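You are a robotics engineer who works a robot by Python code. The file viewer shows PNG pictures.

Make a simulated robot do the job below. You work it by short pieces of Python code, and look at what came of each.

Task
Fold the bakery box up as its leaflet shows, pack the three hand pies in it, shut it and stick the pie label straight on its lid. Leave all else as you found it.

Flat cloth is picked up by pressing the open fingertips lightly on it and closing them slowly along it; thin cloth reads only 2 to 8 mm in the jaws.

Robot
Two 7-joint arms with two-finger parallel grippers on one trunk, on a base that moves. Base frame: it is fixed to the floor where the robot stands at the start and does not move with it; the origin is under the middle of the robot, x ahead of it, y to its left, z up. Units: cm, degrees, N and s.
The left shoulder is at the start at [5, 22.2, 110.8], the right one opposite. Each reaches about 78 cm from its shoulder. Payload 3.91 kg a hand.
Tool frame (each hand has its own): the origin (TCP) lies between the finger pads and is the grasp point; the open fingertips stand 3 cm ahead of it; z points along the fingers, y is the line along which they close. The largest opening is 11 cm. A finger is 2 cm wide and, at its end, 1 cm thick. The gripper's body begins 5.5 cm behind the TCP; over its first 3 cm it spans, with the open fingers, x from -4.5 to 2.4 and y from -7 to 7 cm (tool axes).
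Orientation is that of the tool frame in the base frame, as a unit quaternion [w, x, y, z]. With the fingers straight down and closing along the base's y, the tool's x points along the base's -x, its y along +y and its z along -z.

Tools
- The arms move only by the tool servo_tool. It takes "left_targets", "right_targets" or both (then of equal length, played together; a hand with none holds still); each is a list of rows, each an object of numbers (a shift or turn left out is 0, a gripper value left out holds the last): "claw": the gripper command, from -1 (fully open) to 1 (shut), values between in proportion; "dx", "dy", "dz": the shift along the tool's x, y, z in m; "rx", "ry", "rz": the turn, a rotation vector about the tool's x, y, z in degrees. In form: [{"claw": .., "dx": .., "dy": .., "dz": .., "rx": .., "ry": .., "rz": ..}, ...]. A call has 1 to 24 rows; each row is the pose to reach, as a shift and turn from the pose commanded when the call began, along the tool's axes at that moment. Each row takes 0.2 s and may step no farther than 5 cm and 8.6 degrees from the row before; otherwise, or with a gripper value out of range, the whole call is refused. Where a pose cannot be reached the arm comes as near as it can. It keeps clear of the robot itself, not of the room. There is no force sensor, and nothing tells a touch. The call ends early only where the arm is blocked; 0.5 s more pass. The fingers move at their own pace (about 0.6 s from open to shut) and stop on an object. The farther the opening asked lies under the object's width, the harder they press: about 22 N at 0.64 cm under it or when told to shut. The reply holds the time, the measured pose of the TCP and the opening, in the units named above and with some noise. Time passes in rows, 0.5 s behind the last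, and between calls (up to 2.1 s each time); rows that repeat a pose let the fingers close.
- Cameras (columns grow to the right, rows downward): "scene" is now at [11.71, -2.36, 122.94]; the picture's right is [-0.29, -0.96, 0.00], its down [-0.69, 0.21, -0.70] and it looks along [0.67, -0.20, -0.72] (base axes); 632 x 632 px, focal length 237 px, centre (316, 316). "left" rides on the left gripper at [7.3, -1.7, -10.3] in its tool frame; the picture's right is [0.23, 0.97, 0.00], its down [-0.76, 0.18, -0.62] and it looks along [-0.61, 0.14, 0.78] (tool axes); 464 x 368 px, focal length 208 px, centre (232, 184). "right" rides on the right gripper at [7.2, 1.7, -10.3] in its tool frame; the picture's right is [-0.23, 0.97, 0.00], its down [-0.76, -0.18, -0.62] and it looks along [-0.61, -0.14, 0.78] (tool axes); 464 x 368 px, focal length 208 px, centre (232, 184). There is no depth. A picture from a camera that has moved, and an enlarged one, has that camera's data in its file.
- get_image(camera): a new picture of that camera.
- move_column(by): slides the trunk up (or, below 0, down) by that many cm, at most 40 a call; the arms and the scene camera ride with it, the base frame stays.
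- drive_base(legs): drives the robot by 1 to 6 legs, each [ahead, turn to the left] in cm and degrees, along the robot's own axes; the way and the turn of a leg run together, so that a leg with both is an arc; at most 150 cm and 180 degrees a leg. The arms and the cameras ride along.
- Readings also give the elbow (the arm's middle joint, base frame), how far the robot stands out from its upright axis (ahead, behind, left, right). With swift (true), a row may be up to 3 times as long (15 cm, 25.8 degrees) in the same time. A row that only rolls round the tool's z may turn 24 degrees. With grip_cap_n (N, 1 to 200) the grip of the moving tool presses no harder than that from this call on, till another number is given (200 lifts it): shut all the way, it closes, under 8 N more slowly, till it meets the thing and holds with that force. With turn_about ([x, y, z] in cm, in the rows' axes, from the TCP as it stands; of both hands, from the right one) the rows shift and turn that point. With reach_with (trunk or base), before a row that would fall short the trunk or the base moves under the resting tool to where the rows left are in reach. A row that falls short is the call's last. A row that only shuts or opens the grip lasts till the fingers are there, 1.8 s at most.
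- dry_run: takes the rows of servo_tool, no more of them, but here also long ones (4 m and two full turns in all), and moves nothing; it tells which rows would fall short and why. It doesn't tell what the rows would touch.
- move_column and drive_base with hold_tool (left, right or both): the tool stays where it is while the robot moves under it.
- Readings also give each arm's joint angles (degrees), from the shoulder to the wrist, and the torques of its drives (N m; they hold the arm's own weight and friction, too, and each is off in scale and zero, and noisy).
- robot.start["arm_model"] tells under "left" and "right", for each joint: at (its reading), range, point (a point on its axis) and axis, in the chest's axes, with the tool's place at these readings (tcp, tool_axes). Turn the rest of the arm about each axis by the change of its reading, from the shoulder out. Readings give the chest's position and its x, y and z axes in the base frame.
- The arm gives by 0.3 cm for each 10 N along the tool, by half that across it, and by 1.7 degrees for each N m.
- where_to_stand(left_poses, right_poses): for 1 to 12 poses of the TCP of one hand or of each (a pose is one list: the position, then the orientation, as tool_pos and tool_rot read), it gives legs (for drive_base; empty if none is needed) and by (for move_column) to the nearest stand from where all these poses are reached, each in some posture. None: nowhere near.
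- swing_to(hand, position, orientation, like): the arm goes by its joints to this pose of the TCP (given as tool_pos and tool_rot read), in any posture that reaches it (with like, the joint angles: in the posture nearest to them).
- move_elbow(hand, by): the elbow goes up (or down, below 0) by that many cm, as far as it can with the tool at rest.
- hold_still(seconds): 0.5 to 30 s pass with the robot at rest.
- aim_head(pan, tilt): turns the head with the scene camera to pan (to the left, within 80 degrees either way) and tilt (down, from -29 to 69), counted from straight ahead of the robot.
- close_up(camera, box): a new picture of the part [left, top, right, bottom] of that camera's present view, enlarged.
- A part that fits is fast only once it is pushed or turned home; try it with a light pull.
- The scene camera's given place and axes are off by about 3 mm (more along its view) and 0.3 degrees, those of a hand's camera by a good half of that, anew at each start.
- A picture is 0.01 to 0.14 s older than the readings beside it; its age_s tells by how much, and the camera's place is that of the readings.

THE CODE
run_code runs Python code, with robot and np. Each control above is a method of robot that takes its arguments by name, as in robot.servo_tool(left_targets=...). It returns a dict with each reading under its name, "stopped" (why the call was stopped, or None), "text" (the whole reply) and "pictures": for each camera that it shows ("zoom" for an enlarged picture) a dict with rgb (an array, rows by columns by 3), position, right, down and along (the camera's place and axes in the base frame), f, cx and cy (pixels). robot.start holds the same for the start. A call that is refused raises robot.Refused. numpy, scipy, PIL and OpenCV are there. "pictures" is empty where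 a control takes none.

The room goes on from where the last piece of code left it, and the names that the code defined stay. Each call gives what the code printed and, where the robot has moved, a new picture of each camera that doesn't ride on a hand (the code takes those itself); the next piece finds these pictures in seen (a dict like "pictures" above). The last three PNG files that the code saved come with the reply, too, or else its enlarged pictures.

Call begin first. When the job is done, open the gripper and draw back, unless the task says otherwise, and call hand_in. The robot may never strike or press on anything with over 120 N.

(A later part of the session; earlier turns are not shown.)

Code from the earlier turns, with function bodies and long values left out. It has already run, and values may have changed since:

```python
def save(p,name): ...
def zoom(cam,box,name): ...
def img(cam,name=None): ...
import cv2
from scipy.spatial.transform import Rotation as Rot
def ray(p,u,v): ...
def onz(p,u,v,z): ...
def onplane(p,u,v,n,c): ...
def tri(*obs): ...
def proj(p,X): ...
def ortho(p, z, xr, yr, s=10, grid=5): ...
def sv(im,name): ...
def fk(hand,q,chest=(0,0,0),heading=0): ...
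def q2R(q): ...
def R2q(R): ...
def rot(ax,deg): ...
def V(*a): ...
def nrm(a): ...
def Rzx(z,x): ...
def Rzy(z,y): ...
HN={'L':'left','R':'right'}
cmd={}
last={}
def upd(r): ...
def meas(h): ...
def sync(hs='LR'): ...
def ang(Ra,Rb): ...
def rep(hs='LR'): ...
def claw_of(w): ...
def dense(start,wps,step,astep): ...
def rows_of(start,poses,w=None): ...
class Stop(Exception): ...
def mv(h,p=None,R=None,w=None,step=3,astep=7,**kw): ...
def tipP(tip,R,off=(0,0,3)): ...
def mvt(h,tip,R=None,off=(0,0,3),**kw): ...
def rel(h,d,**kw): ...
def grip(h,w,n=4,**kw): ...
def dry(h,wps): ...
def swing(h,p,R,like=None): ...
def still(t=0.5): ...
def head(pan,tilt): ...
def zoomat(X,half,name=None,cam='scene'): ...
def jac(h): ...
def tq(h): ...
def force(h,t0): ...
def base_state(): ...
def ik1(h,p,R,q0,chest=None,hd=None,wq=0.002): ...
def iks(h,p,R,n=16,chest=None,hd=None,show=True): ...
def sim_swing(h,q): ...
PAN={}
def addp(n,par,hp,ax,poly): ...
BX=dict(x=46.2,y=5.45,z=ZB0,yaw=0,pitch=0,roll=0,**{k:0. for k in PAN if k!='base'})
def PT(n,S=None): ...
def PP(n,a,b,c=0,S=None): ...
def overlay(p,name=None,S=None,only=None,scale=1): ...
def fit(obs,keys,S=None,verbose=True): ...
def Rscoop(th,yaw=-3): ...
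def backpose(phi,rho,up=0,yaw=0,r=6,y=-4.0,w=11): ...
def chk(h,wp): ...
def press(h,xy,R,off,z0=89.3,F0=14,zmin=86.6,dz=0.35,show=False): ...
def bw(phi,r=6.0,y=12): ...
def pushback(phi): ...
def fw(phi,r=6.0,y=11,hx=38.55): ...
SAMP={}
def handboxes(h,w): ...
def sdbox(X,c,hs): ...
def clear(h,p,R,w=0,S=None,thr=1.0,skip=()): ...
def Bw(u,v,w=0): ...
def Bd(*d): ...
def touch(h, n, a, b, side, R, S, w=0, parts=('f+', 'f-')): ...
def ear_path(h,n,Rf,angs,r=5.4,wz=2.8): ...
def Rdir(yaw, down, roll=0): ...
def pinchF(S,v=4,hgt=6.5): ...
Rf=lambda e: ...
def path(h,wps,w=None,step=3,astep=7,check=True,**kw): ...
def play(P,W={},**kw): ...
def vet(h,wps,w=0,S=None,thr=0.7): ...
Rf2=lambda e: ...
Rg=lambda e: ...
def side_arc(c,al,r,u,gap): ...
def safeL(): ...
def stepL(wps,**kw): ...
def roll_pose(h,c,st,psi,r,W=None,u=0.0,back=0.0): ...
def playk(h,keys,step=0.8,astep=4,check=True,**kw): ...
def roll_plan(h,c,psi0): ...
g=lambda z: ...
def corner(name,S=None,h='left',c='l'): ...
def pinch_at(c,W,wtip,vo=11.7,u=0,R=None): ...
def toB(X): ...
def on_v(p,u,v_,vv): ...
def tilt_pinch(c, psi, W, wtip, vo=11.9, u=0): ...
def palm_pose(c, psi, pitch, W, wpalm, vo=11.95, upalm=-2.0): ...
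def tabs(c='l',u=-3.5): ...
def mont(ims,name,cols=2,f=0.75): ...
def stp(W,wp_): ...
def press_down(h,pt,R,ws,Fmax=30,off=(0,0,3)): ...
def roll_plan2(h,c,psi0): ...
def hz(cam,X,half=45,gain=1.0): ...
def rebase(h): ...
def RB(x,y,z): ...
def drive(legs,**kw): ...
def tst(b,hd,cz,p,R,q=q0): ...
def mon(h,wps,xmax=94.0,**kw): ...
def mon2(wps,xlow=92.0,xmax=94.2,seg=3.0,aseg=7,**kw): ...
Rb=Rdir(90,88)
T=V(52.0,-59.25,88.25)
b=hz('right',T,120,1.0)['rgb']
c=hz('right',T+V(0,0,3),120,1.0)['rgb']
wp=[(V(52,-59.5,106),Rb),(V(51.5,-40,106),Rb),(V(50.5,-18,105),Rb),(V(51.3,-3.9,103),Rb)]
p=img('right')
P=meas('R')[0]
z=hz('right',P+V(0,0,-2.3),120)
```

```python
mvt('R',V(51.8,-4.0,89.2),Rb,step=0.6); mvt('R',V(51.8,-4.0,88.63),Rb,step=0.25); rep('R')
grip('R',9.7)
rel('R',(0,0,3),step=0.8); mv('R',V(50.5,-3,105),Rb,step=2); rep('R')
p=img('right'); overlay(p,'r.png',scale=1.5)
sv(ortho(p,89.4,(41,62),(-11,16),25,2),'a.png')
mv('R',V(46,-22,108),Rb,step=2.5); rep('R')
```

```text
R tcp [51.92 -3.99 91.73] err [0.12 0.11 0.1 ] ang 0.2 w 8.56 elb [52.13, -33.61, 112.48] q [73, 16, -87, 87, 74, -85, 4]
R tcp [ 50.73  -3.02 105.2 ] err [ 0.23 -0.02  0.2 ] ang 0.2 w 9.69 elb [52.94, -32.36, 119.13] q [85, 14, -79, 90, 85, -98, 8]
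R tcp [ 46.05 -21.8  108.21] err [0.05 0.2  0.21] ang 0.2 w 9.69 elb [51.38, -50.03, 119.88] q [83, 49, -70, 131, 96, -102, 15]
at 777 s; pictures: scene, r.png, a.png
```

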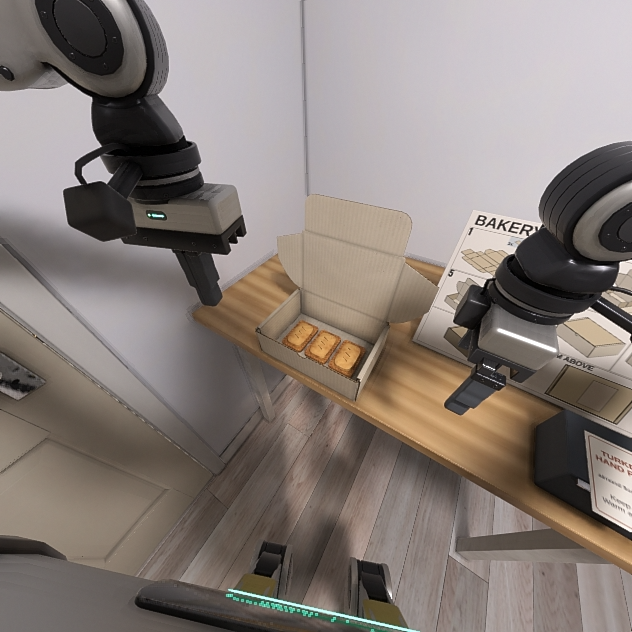

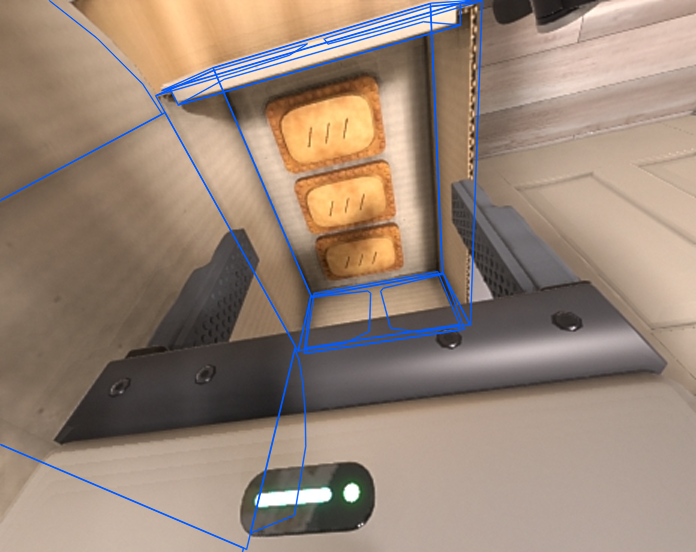

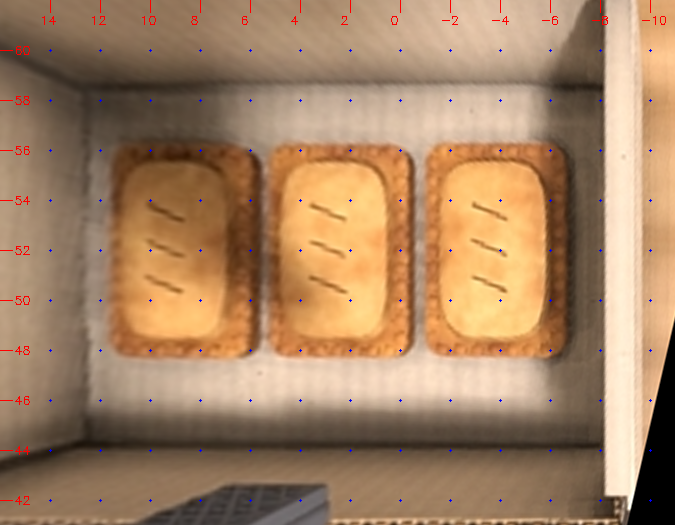

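```python
mv('R',V(44,-10,122),Rdir(70,60),step=2.5); rep('R')
head(-35,35)
p=img('scene','s.png')
```

```text
R tcp [ 44.06  -9.86 122.15] err [0.06 0.14 0.15] ang 0.3 w 9.69 elb [53.02, -41.78, 126.94] q [98, 33, -60, 124, 94, -93, 46]
at 781 s; pictures: scene, s.png
```

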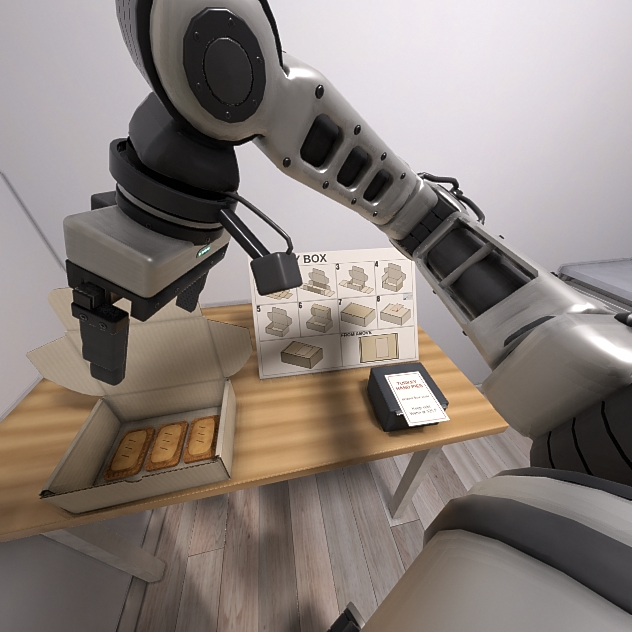

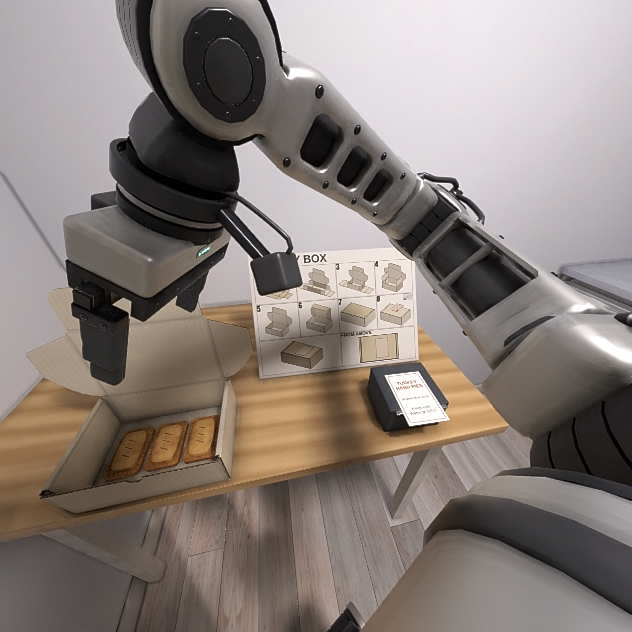

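```python
zoom('scene',[252,280,342,370],'a.png'); zoom('scene',[330,280,420,370],'b.png'); zoom('scene',[355,345,465,455],'c.png')
print(PAN['dl'][3],PAN['lid'][3],PAN['tuck'][3],PAN['F'][3],sep='\n')
```

```text
[[16.1 10.9  0. ]
 [16.4 12.4  0. ]
 [17.8 14.4  0. ]
 [20.  16.4  0. ]
 [22.5 18.   0. ]
 [28.  18.   0. ]
 [30.4 10.9  0. ]]
[[ 15.8 -10.9   0. ]
 [ 31.2 -10.9   0. ]
 [ 31.2  10.9   0. ]
 [ 15.8  10.9   0. ]]
[[ 31.2  -10.45   0.  ]
 [ 36.6  -10.45   0.  ]
 [ 38.    -9.85   0.  ]
 [ 38.6   -8.45   0.  ]
 [ 38.6    8.45   0.  ]
 [ 38.     9.85   0.  ]
 [ 36.6   10.45   0.  ]
 [ 31.2   10.45   0.  ]]
[[ -7.8  -11.75   0.  ]
 [-15.8  -11.75   0.  ]
 [-15.8   11.75   0.  ]
 [ -7.8   11.75   0.  ]]
at 781 s; pictures: a.png, b.png, c.png
```

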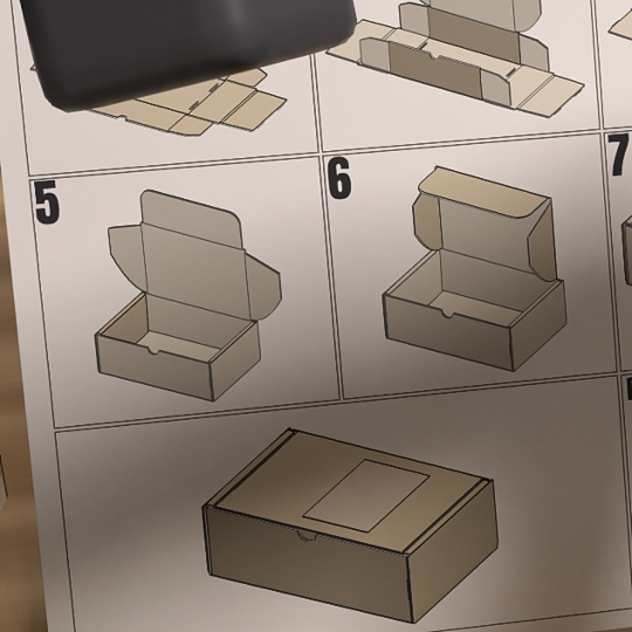

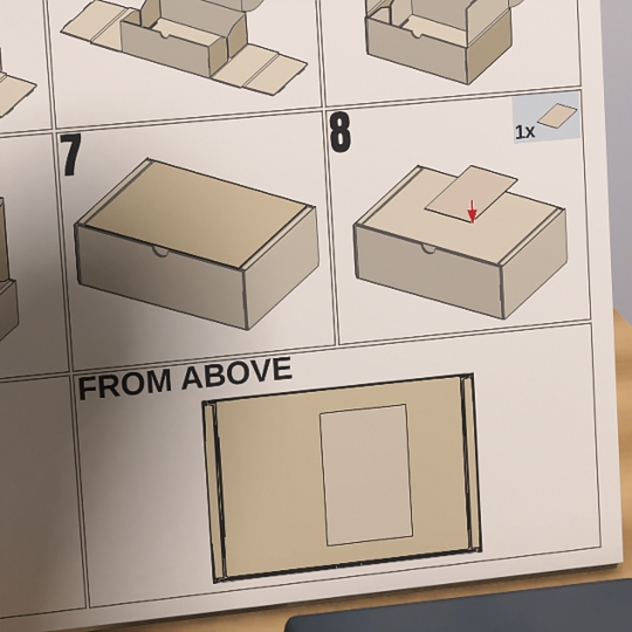

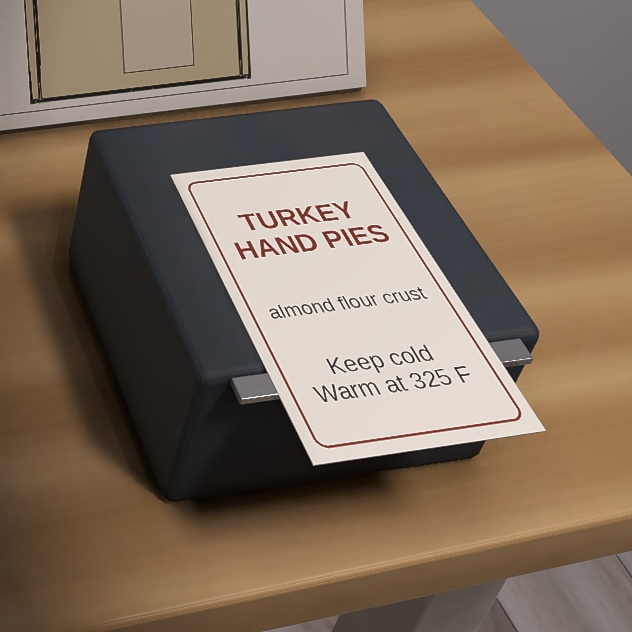

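```python
mv('R',V(46,-24,118),Rdir(45,75),step=2.5); rep('R')
head(5,32)
z=zoomat(V(60,2.4,106),100); zs=z; overlay(z,'a.png')
def holdpose(h,v,a=33.4,S=None):
    Rn,t=PT('tuck',S); zz=-Rn[:,0]; xx=Rn[:,1]*(1 if h=='L' else -1); R=np.c_[xx,np.cross(zz,xx),zz]
    return tipP(PP('tuck',a,v,-0.15,S),R),R
for b,hd in (((18.7,-16.6),23.3),):
    for h,v in (('L',-5),('R',5),('R',2)):
        p,R=holdpose(h,v); q,e,pts=ik1(h,p,R,np.array(last[HN[h]+'_joint angles']),V(b[0],b[1],122.5),hd); print(h,p,q.round(0),round(e,2),pts[3].round(0),pts[5].round(0))
```

```text
R tcp [ 45.81 -23.92 118.07] err [-0.19  0.08  0.07] ang 0.3 w 9.69 elb [49.82, -52.46, 124.9] q [96, 54, -59, 135, 106, -105, 62]
L [ 61.74  -2.6  116.75] [112.   0. -97.  66. 116. -97. -48.] 0.0 [ 41.  15. 133.] [ 63.  -3. 136.]
R [ 61.74   7.4  116.75] [  99.   -5.  -76.   52.   94. -107.   -8.] 0.0 [ 57. -20. 128.] [ 63.   7. 136.]
R [ 61.74   4.4  116.75] [  98.    2.  -75.   63.   95. -108.   -4.] 0.0 [ 59. -23. 127.] [ 63.   4. 136.]
at 784 s; pictures: scene, a.png
```

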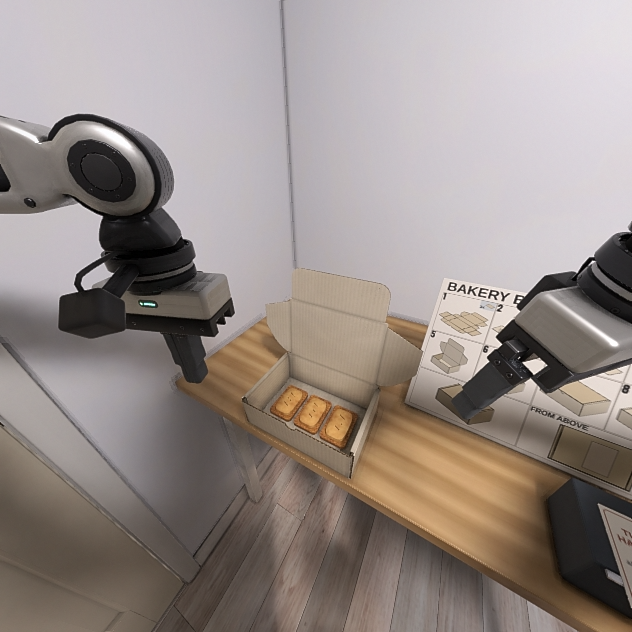

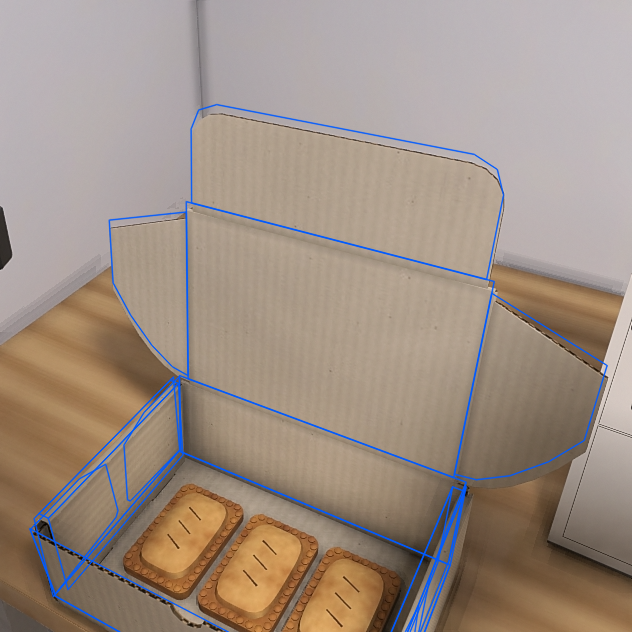

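```python
pH,RHl=holdpose('L',-5)
wp=[(V(44,4,121),Rdir(-20,85)),(V(50,-1,125),Rdir(-90,90))]
chk('L',wp)
def monL(wps,ymax=30,seg=5,aseg=15,**kw):
    for p,R in dense(cmd['L'],wps,seg,aseg):
        mv('L',p,R,**kw); e=np.array(last['left_elbow'])
        if e[1]>ymax: print(p.round(1),'elb',e); raise Stop('left elbow')
    print('L at',p.round(1),'elb',e)
monL(wp); rep('L')
drive([[9,0]],hold_tool='both'); rep()
```

```text
every row is in reach
[ 126.   31. -101.  101.  120.  -89.   24.] 0.0 elb [ 21.  23. 137.] wrist [ 42.   5. 140.] cam [ 36.   5. 131.]
[ 121.   12.  -91.   74.  118. -103.  -48.] 0.0 elb [ 28.  16. 137.] wrist [ 50.  -1. 144.] cam [ 48.   6. 135.]
L at [ 50.  -1. 125.] elb [ 28.11  16.36 136.38]
L tcp [ 49.77  -0.9  125.16] err [-0.23  0.1   0.16] ang 0.2 w 0.0 elb [28.11, 16.36, 136.38] q [120, 12, -90, 74, 117, -103, -48]
None at [ 15.32 -18.05 121.49] hd 23.3 [44.6, 29.3, 34.6, 52.9]
L tcp [ 49.76  -0.82 124.94] err [0. 0. 0.] ang 0.0 w 0.0 elb [31.4, 20.18, 136.91] q [122, 17, -87, 88, 120, -102, -38]
R tcp [ 45.84 -23.9  118.04] err [0. 0. 0.] ang 0.0 w 9.69 elb [53.74, -51.42, 126.09] q [102, 57, -57, 144, 115, -103, 70]
at 794 s; pictures: scene
```

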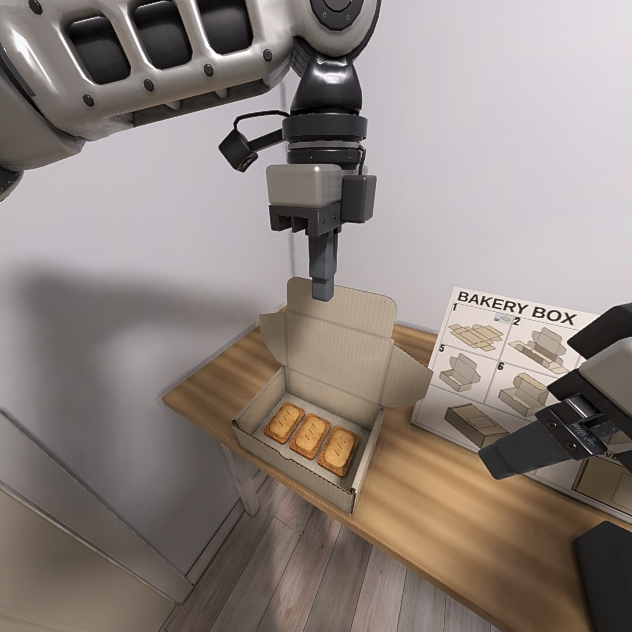

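```python
print(last['text'].split('\n')[-1])
wp=[(V(58,-24,116),rot('x',12)@Rdir(10,88))]
chk('R',wp); path('R',wp); grip('R',0); rep('R')
drive([[3.6,0]],hold_tool='both'); rep()
wp=[(pH+RHl@V(0,0,-8.5),RHl)]
chk('L',wp+[(pH,RHl)])
```

```text
cut short: leg 1
every row is in reach
[  93.   63.  -65.  120.  105. -100.   74.] 0.0 elb [ 53. -54. 123.] wrist [ 57. -28. 135.] cam [ 50. -26. 126.]
R tcp [ 57.97 -23.83 116.  ] err [-0.03  0.17  0.  ] ang 0.2 w 0.86 elb [52.76, -54.14, 122.67] q [92, 62, -64, 120, 104, -101, 74]
None at [ 18.75 -16.62 121.49] hd 23.3 [41.0, 29.3, 35.4, 55.6]
L tcp [ 49.86  -0.76 125.01] err [0. 0. 0.] ang 0.0 w 0.0 elb [33.91, 22.35, 137.33] q [123, 18, -85, 95, 123, -101, -31]
R tcp [ 58.   -23.96 116.04] err [0. 0. 0.] ang 0.0 w 0.0 elb [54.78, -54.25, 122.8] q [92, 67, -62, 128, 108, -100, 78]
every row is in reach
[ 118.   -6.  -91.   48.  117. -110.  -55.] 0.0 elb [ 40.  11. 135.] wrist [ 64.  -3. 144.] cam [ 62.   5. 136.]
[111.   0. -94.  65. 114. -99. -48.] 0.0 elb [ 41.  15. 132.] wrist [ 63.  -3. 136.] cam [ 61.   5. 127.]
at 804 s; pictures: scene
```

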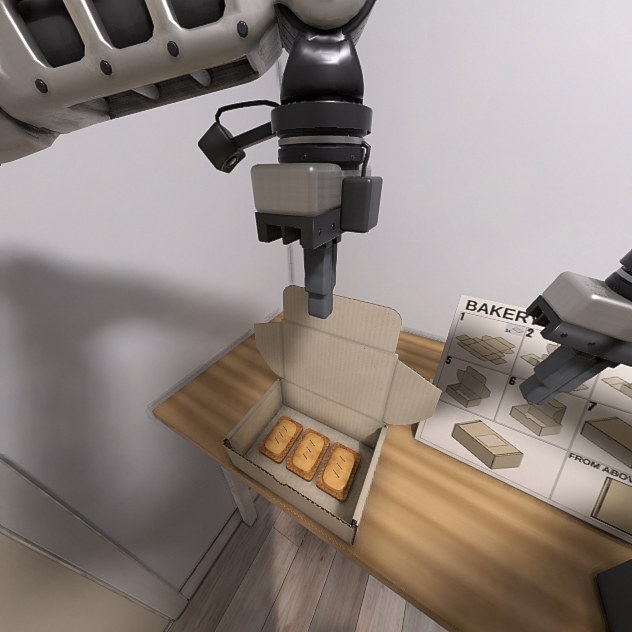

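```python
mv('L',pH+RHl@V(0,0,-7.5),RHl,w=5,step=2); rep('L')
head(0,35)
pl=img('left'); pr=img('right'); zs=zoomat(V(60,2.4,106),110)
overlay(pl,'l.png',scale=1.6); overlay(pr,'r.png',scale=1.6); overlay(zs,'a.png',only=['lid','tuck','dl','dr','B'])
```

```text
L tcp [ 62.46  -2.68 124.1 ] err [ 0.06 -0.08 -0.12] ang 0.2 w 5.04 elb [40.34, 11.79, 135.03] q [117, -5, -90, 50, 116, -109, -54]
at 806 s; pictures: scene, l.png, r.png, a.png
```

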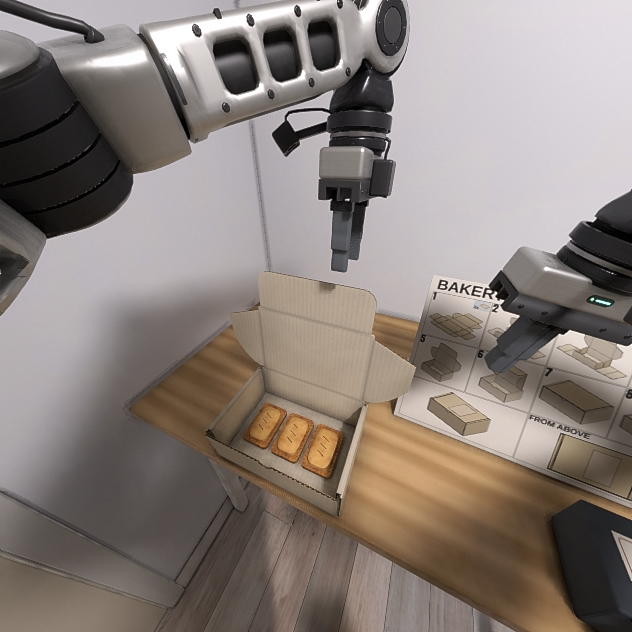

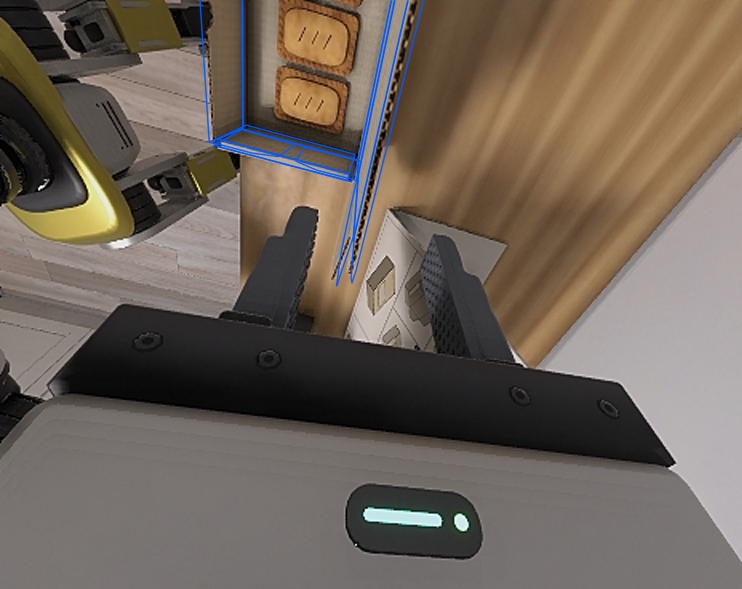

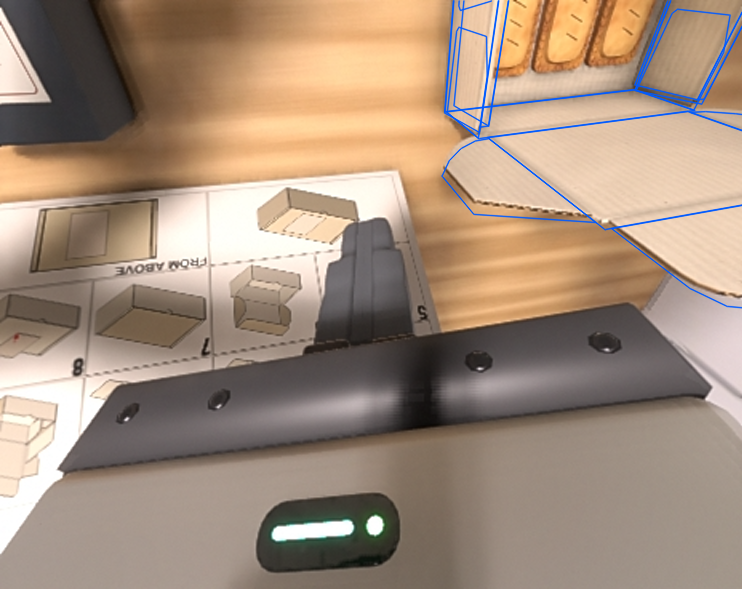

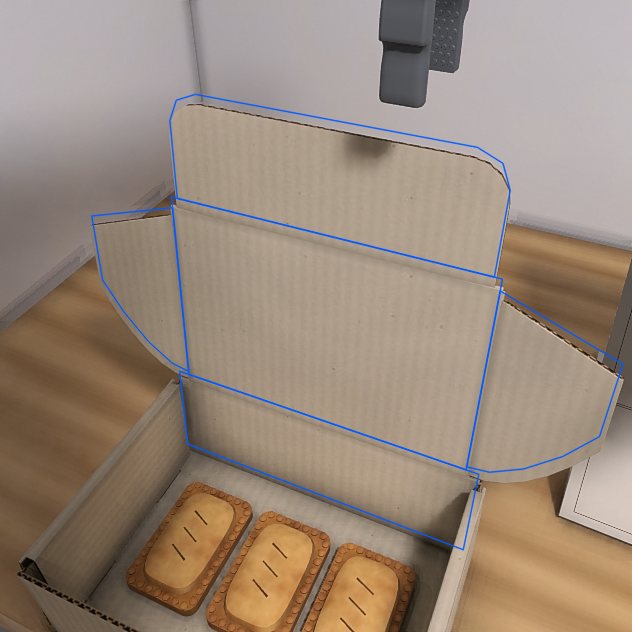

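```python
def rect(p,n,ar,br,s=30,S=None,c=0,grid=1):
    H=int((ar[1]-ar[0])*s);W=int((br[1]-br[0])*s)
    A=ar[1]-(np.arange(H)+.5)/s; B=br[1]-(np.arange(W)+.5)/s
    R,t=PT(n,S); X=np.stack(np.broadcast_arrays(A[:,None],B[None,:],c),-1)@R.T+t
    uv=proj(p,X).astype('float32')-0.5
    im=cv2.remap(np.asarray(p['rgb']).astype('uint8'),uv[...,0],uv[...,1],cv2.INTER_CUBIC)
    for a in np.arange(np.ceil(ar[0]),ar[1],grid):
        r=int((ar[1]-a)*s); cv2.putText(im,'%g'%a,(2,r+4),0,0.35,(255,0,0),1)
        for b in np.arange(np.ceil(br[0]),br[1],grid): cv2.circle(im,(int((br[1]-b)*s),r),1,(0,0,255),-1)
    for b in np.arange(np.ceil(br[0]),br[1],grid): cv2.putText(im,'%g'%b,(int((br[1]-b)*s)-8,10),0,0.35,(255,0,0),1)
    return im
z1=zoomat(PP('lid',26,-12),75); z2=zoomat(PP('lid',26,11),62)
mont([rect(z2,'lid',(12,40),(5,20),28),rect(z1,'lid',(12,40),(-20,-5),28)],'a.png',2,1)
zr=hz('right',PP('lid',24,-11),110); sv(rect(zr,'lid',(12,40),(-20,-5),28),'b.png')
```

```text
at 806 s; pictures: a.png, b.png
```

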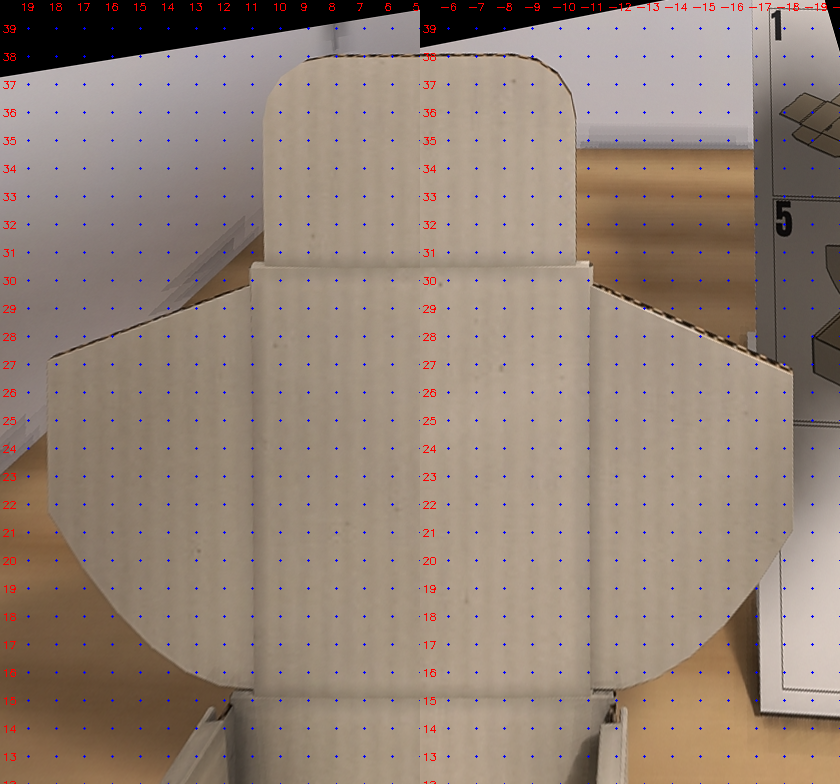

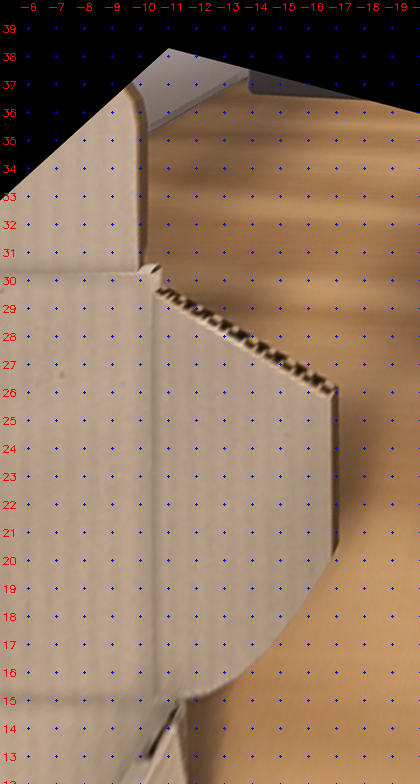

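```python
print({n:(PAN[n][0],PAN[n][1],PAN[n][2]) for n in ('B','lid','tuck','dl','dr')}, SAMP['dl'].shape, SAMP['dl'][:3], PAN['B'][3])
from matplotlib.path import Path as _P
```

```text
{'B': ('base', array([7.8, 0. , 0. ]), array([ 0., -1.,  0.])), 'lid': ('B', array([15.8,  0. ,  0. ]), array([ 0., -1.,  0.])), 'tuck': ('lid', array([31.2,  0. ,  0. ]), array([ 0., -1.,  0.])), 'dl': ('lid', array([ 0. , 10.9,  0. ]), array([1., 0., 0.])), 'dr': ('lid', array([  0. , -10.9,   0. ]), array([-1.,  0.,  0.]))} (299, 3) [[16.1  10.9  -0.15]
 [16.8  10.9  -0.15]
 [16.8  11.6  -0.15]] [[  7.8  -11.75   0.  ]
 [ 15.8  -11.75   0.  ]
 [ 15.8   11.75   0.  ]
 [  7.8   11.75   0.  ]]
Traceback (most recent call last):
  File "code175", line 2, in <module>
    from matplotlib.path import Path as _P
ModuleNotFoundError: No module named 'matplotlib'
at 806 s; pictures: none, as the robot has not moved
```

```python
def setpan(n,hp,poly):
    poly=np.array([(a,b,0) for a,b in poly],float); PAN[n]=(PAN[n][0],PAN[n][1] if hp is None else np.array(hp,float),PAN[n][2],poly)
    pts=[]; c=poly[:,:2].astype('float32')
    for a in np.arange(poly[:,0].min(),poly[:,0].max(),0.7):
        for b in np.arange(poly[:,1].min(),poly[:,1].max(),0.7):
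            if cv2.pointPolygonTest(c,(float(a),float(b)),False)>=0: pts.append((a,b,-0.15))
    for i in range(len(poly)):
        p0,p1=poly[i],poly[(i+1)%len(poly)]
        for t in np.linspace(0,1,max(2,int(np.linalg.norm(p1-p0)/0.35))): pts.append(p0+(p1-p0)*t+V(0,0,-0.15))
    SAMP[n]=np.array(pts)
setpan('B',None,[(7.8,-11.75),(15.4,-11.75),(15.4,11.75),(7.8,11.75)])
setpan('lid',(15.4,0,0),[(15.4,-10.9),(30.75,-10.9),(30.75,10.9),(15.4,10.9)])
setpan('tuck',(30.75,0,0),[(30.75,-10.45),(35.9,-10.45),(37.5,-9.8),(38.2,-8.2),(38.2,8.2),(37.5,9.8),(35.9,10.45),(30.75,10.45)])
fl=[(15.55,10.9),(15.6,11.9),(16.3,13.5),(17.4,15),(19.3,16.7),(21.7,18.1),(27.3,18.1),(30,10.9)]
setpan('dl',None,fl); setpan('dr',None,[(a,-b) for a,b in fl])
BX.update(B=85.6,dr=6)
overlay(zs,'a.png',only=['lid','tuck','dl','dr','B']); overlay(pr,'r.png',scale=1.6)
pH,RHl=holdpose('L',-5,33.0); print(pH)
mv('L',pH,RHl,step=1.2); rep('L')
pl=img('left'); overlay(pl,'l.png',scale=1.6)
```

```text
[ 61.41  -2.6  116.38]
L tcp [ 61.33  -2.75 116.35] err [-0.08 -0.15 -0.03] ang 0.3 w 5.04 elb [40.66, 15.53, 131.75] q [110, 1, -93, 67, 113, -99, -46]
at 808 s; pictures: scene, a.png, r.png, l.png
```

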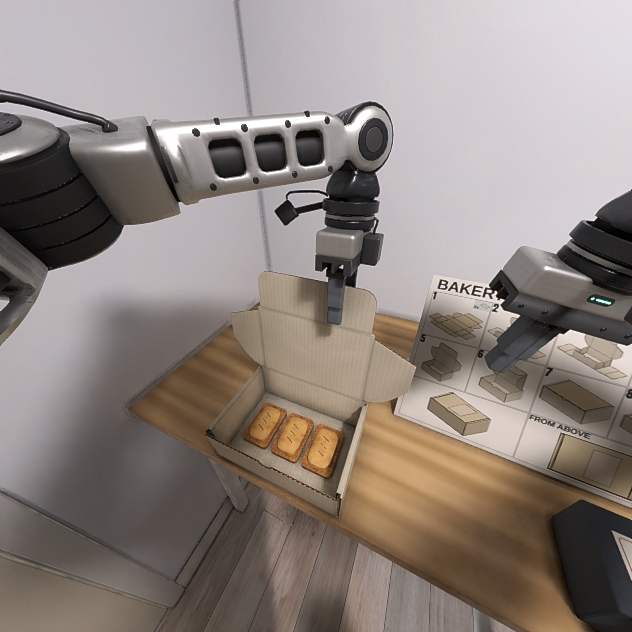

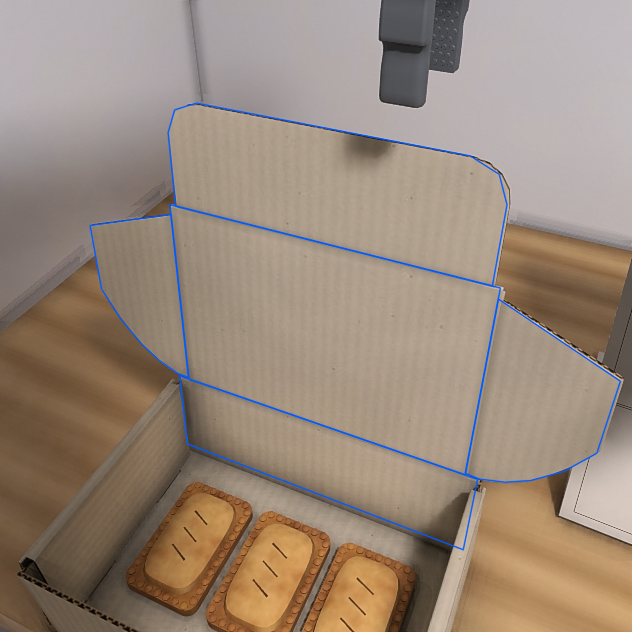

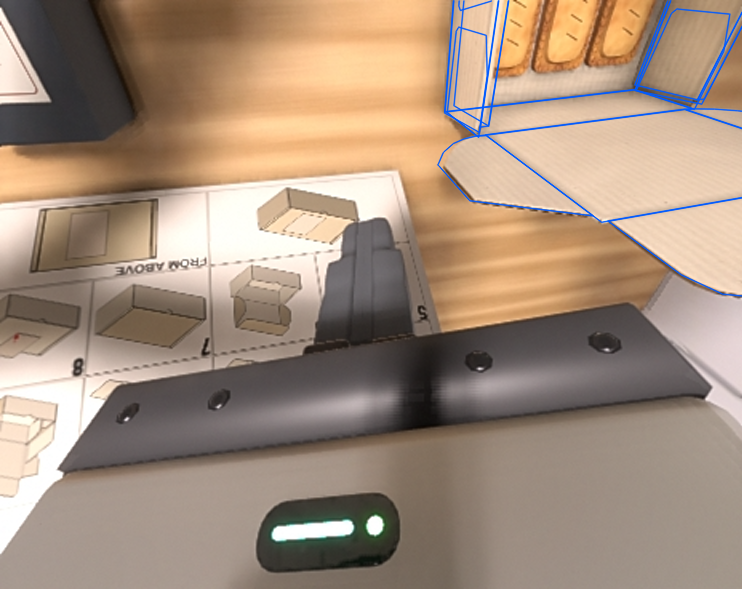

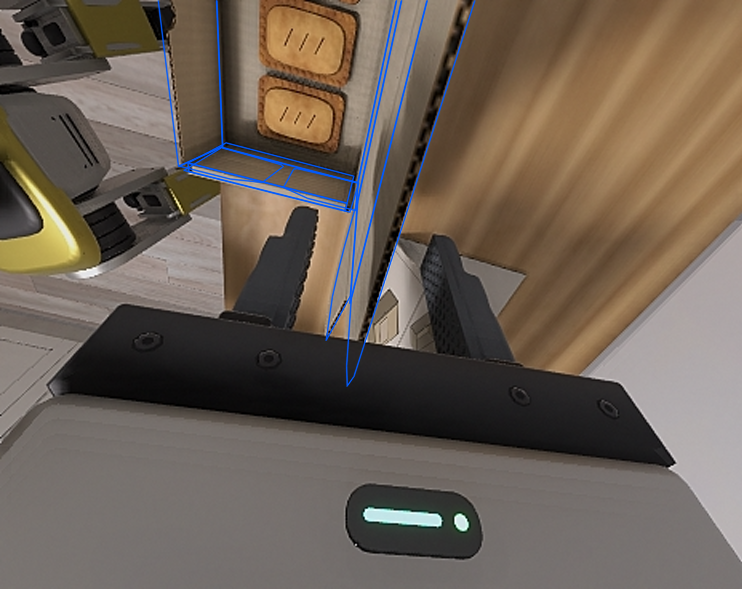

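```python
grip('L',2.0,n=2); grip('L',0,n=5,grip_cap_n=20); rep('L')
def dist(h,p,R,w,n,S,parts=None):
    Rn,t=PT(n,S); X=(SAMP[n]@Rn.T+t-p)@R
    return min(sdbox(X,cc,hs).min()-0.15 for c,cc,hs in handboxes(h,w) if parts is None or c in parts)
def lean(ax,ay,yaw=0):
    # hand axis (tip -> wrist) leans by ax toward +x and ay toward +y
    a=V(np.tan(np.radians(ax)),np.tan(np.radians(ay)),1); a/=np.linalg.norm(a)
    k=np.cross(V(0,0,1),a); s=np.linalg.norm(k)
    Q=np.eye(3) if s<1e-6 else Rot.from_rotvec(k/s*np.arcsin(s)).as_matrix()
    return Q@Rdir(yaw,90)
def flap_pose(h,phi,gap=0,r=5.4,a=25.3,S0=None,yaw=None):
    n='dl' if h=='L' else 'dr'; sg=1 if h=='L' else -1
    S=dict(BX if S0 is None else S0); S[n]=phi
    ax=np.interp(phi,[0,45,90,135],[9,-6,-28,-38]); ay=sg*np.interp(phi,[0,45,90,135],[10,20,14,4])
    R=lean(ax,ay,(-10*sg) if yaw is None else yaw); p=touch(h,n,a,sg*(10.9+r),-1,R,S)
    return p-PT(n,S)[0][:,2]*gap,R,S
ok=True; W=[]
for phi in (6,20,35,50,65,80,95,110,120,130):
    p,R,S=flap_pose('R',phi); W.append((p,R)); print(phi,p,'d %.2f'%dist('R',p,R,0,'dr',S),clear('R',p,R,0,S,thr=1.5,skip=[(c,'dr') for c in('f+','f-','f+up','f-up')]))
p0,R0,_=flap_pose('R',6,gap=1.5)
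pre=[(V(62,-22,113),R0),(p0+V(0,-5,1),R0),(p0,R0)]
print(vet('R',pre,0,thr=1.0))
chk('R',pre+W[::2]+W[-1:])
```

```text
L tcp [ 61.31  -2.76 116.39] err [-0.1  -0.16  0.01] ang 0.2 w 0.2 elb [40.67, 15.23, 131.67] q [110, 1, -93, 67, 113, -99, -46]
6 [ 61.76 -14.62 108.57] d 0.10 []
20 [ 60.28 -14.89 108.64] d -0.06 []
35 [ 58.62 -14.82 108.7 ] d 0.02 []
50 [ 56.97 -14.23 108.76] d -0.07 []
65 [ 55.42 -13.03 108.81] d -0.05 []
80 [ 54.23 -11.47 108.78] d 0.01 []
95 [ 53.52 -10.05 108.71] d 0.06 []
110 [ 53.26  -8.53 108.65] d 0.07 []
120 [ 53.3   -7.47 108.59] d 0.18 []
130 [ 53.53  -6.42 108.51] d 0.07 []
True
every row is in reach
[  87.   61.  -66.  114.  107. -100.   70.] 0.0 elb [ 57. -52. 121.] wrist [ 64. -26. 131.] cam [ 56. -24. 124.]
[ 83.  57. -69. 112. 102. -96.  69.] 0.0 elb [ 58. -50. 120.] wrist [ 66. -23. 128.] cam [ 57. -21. 120.]
[ 83.  48. -71. 107.  98. -94.  73.] 0.0 elb [ 60. -46. 120.] wrist [ 66. -18. 127.] cam [ 57. -16. 119.]
[ 84.  48. -71. 110.  99. -94.  76.] 0.0 elb [ 60. -46. 120.] wrist [ 64. -18. 127.] cam [ 56. -16. 120.]
[ 82.  54. -69. 126.  91. -87.  85.] 0.0 elb [ 58. -49. 119.] wrist [ 58. -21. 127.] cam [ 51. -18. 118.]
[ 85.  46. -73. 137.  77. -92. 101.] 0.0 elb [ 60. -45. 120.] wrist [ 50. -18. 126.] cam [ 46. -15. 117.]
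[  90.   30.  -81.  137.   66. -105.  115.] 0.0 elb [ 62. -37. 122.] wrist [ 44. -14. 125.] cam [ 42. -11. 114.]
[  92.   20.  -85.  131.   64. -111.  118.] 0.0 elb [ 61. -31. 123.] wrist [ 43.  -9. 124.] cam [ 41.  -8. 113.]
[  93.   16.  -87.  128.   63. -113.  118.] 0.0 elb [ 61. -30. 123.] wrist [ 42.  -8. 124.] cam [ 41.  -7. 112.]
at 810 s; pictures: scene
```

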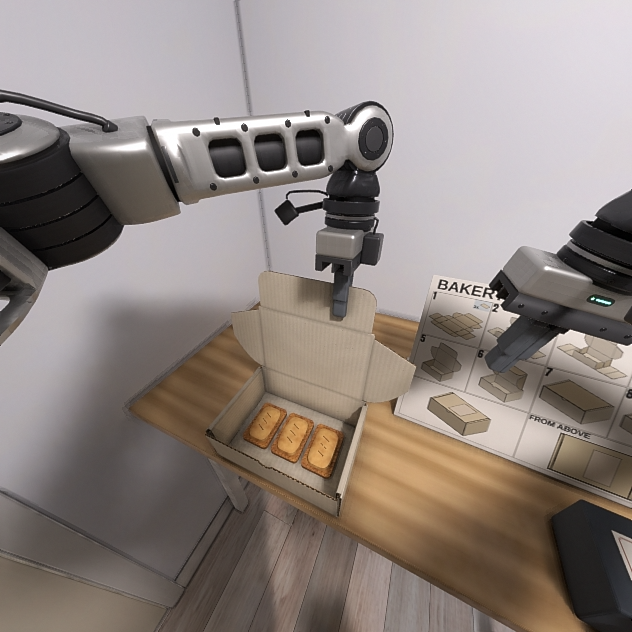

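```python
def flap_pose(h,phi,gap=0,r=5.4,a=25.3,S0=None,yaw=None):
    n='dl' if h=='L' else 'dr'; sg=1 if h=='L' else -1
    S=dict(BX if S0 is None else S0); S[n]=phi
    ax=np.interp(phi,[0,45,90,135],[9,-6,-26,-34]); ay=sg*np.interp(phi,[0,45,90,135],[10,20,18,14])
    R=lean(ax,ay,(-10*sg) if yaw is None else yaw); p=touch(h,n,a,sg*(10.9+r),-1,R,S)
    return p-PT(n,S)[0][:,2]*gap,R,S
path('R',pre,step=1.5); rep('R')
a=zoomat(V(57,-4,105),110)['rgb']
path('R',[flap_pose('R',f)[:2] for f in (6,15,25,35,45,55,65)],step=0.7,astep=4); rep()
BX['dr']=65
z=zoomat(V(57,-4,105),110); b=overlay(z)
mont([a,b],'a.png',2,0.9); overlay(img('right'),'r.png',scale=1.5)
```

```text
R tcp [ 63.25 -14.61 108.51] err [0.   0.16 0.06] ang 0.2 w 0.0 elb [59.32, -45.82, 119.11] q [82, 48, -70, 108, 98, -95, 74]
L tcp [ 61.29  -2.75 116.4 ] err [-0.12 -0.15  0.02] ang 0.5 w 0.25 elb [40.65, 15.37, 131.98] q [110, 1, -93, 67, 113, -99, -47]
R tcp [ 55.48 -13.1  108.83] err [0.01 0.02 0.04] ang 0.5 w 0.0 elb [59.87, -45.91, 119.85] q [84, 48, -72, 137, 77, -89, 101]
at 817 s; pictures: scene, a.png, r.png
```

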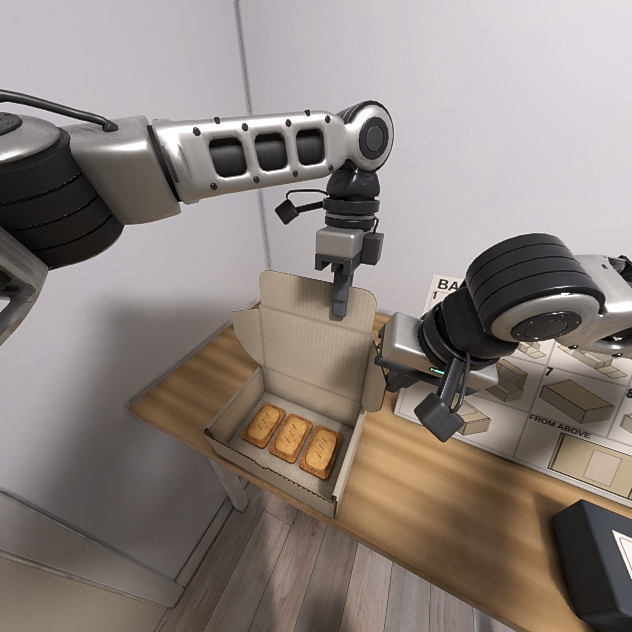

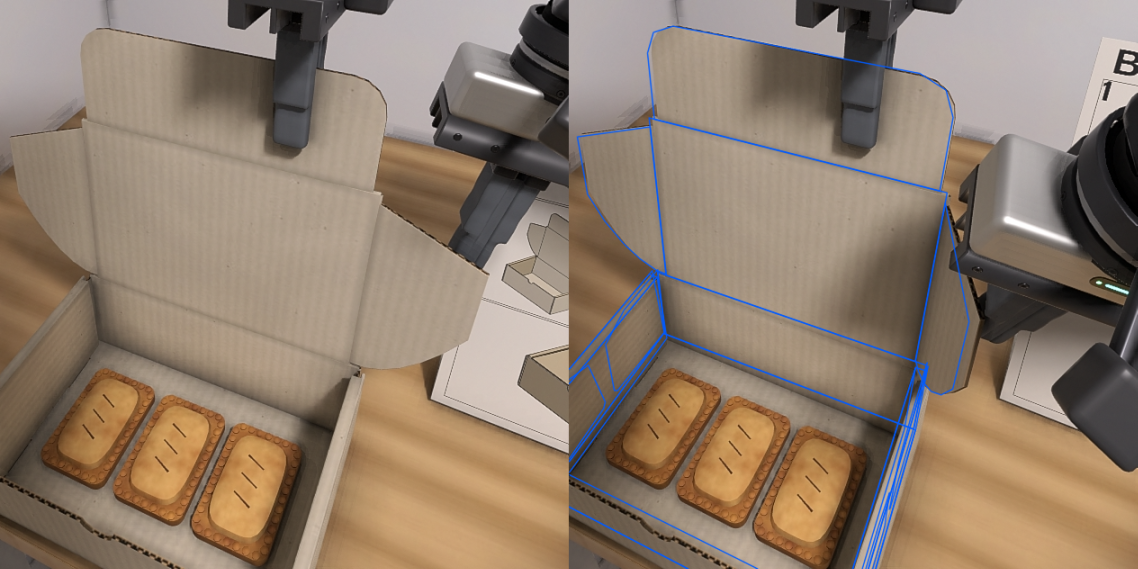

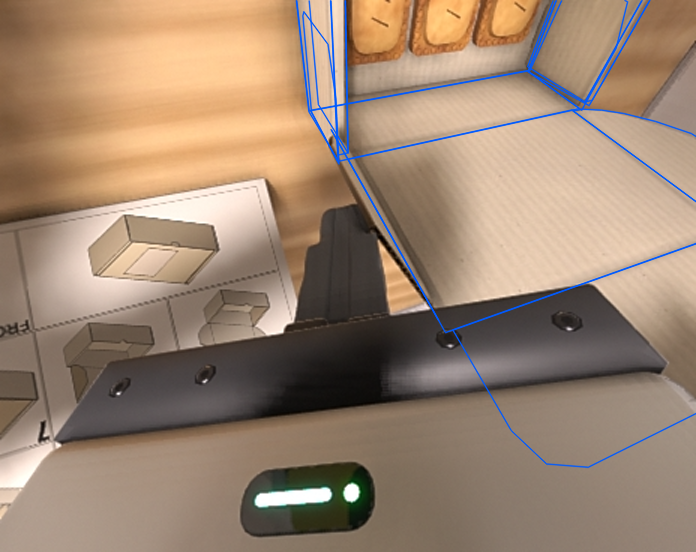

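```python
path('R',[flap_pose('R',f)[:2] for f in (75,85,95,105)],step=0.7,astep=4); rep()
BX['dr']=105
z=zoomat(V(54,-2,101),125); overlay(z,'a.png'); overlay(img('right'),'r.png',scale=1.5); overlay(img('left'),'l.png',scale=1.5)
```

```text
L tcp [ 61.33  -2.71 116.41] err [-0.08 -0.11  0.03] ang 0.5 w 0.25 elb [40.65, 15.37, 131.98] q [110, 1, -93, 67, 113, -99, -47]
R tcp [ 53.41  -9.35 108.65] err [-0.06 -0.05 -0.04] ang 0.1 w 0.0 elb [61.74, -37.11, 121.3] q [89, 31, -80, 138, 64, -102, 115]
at 819 s; pictures: scene, a.png, r.png, l.png
```

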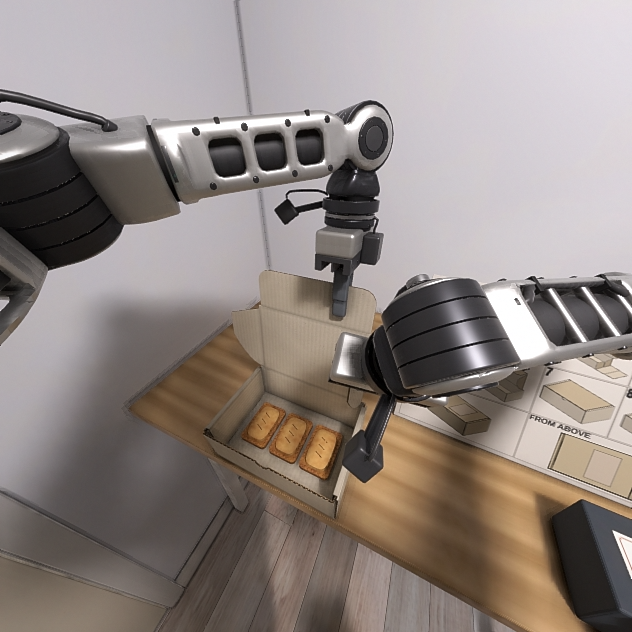

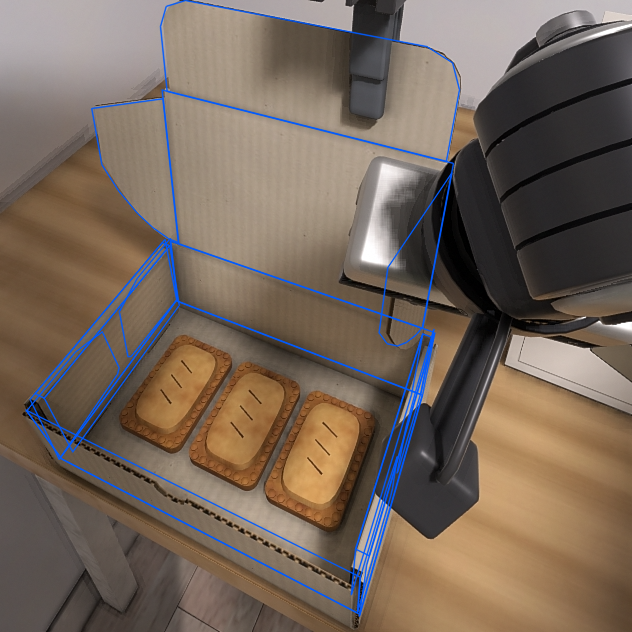

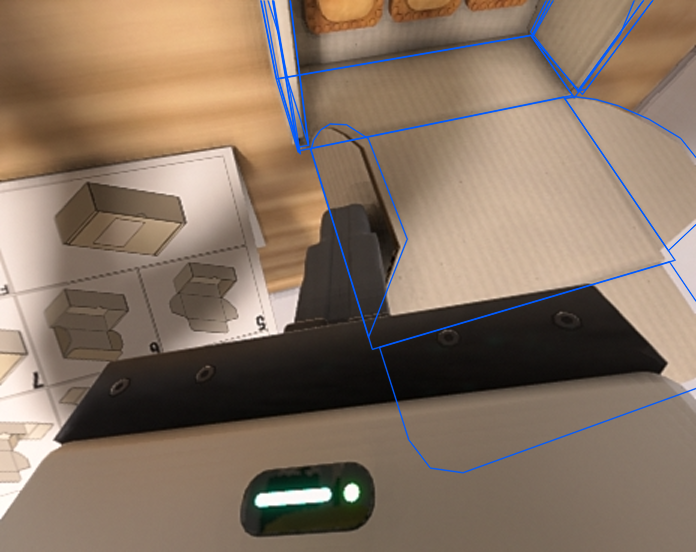

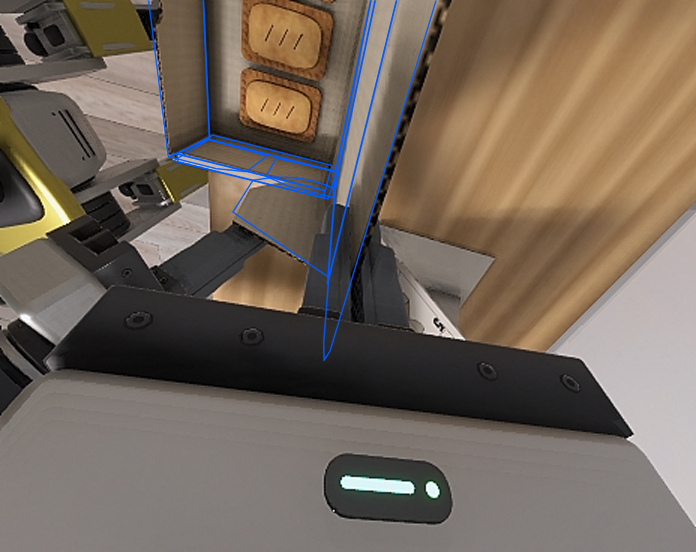

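```python
path('R',[flap_pose('R',f)[:2] for f in (113,122,130)],step=0.6,astep=4); rep()
BX['dr']=128
a=overlay(img('right'),scale=1.3); b=overlay(img('left'),scale=1.3)
path('R',[flap_pose('R',f)[:2] for f in (115,100,85)]+[flap_pose('R',75,gap=1.0)[:2]],step=0.9,astep=5)
BX['dr']=86
c=overlay(img('right'),scale=1.3); d=overlay(img('left'),scale=1.3)
mont([a,b,c,d],'a.png',2,1)
```

```text
L tcp [ 61.34  -2.72 116.42] err [-0.07 -0.12  0.04] ang 0.3 w 0.21 elb [40.55, 15.47, 132.05] q [111, 1, -94, 67, 113, -98, -47]
R tcp [ 53.71  -6.91 108.5 ] err [-0.05 -0.11 -0.07] ang 0.1 w 0.0 elb [61.61, -33.49, 125.03] q [97, 24, -90, 133, 64, -100, 120]
at 823 s; pictures: scene, a.png
```

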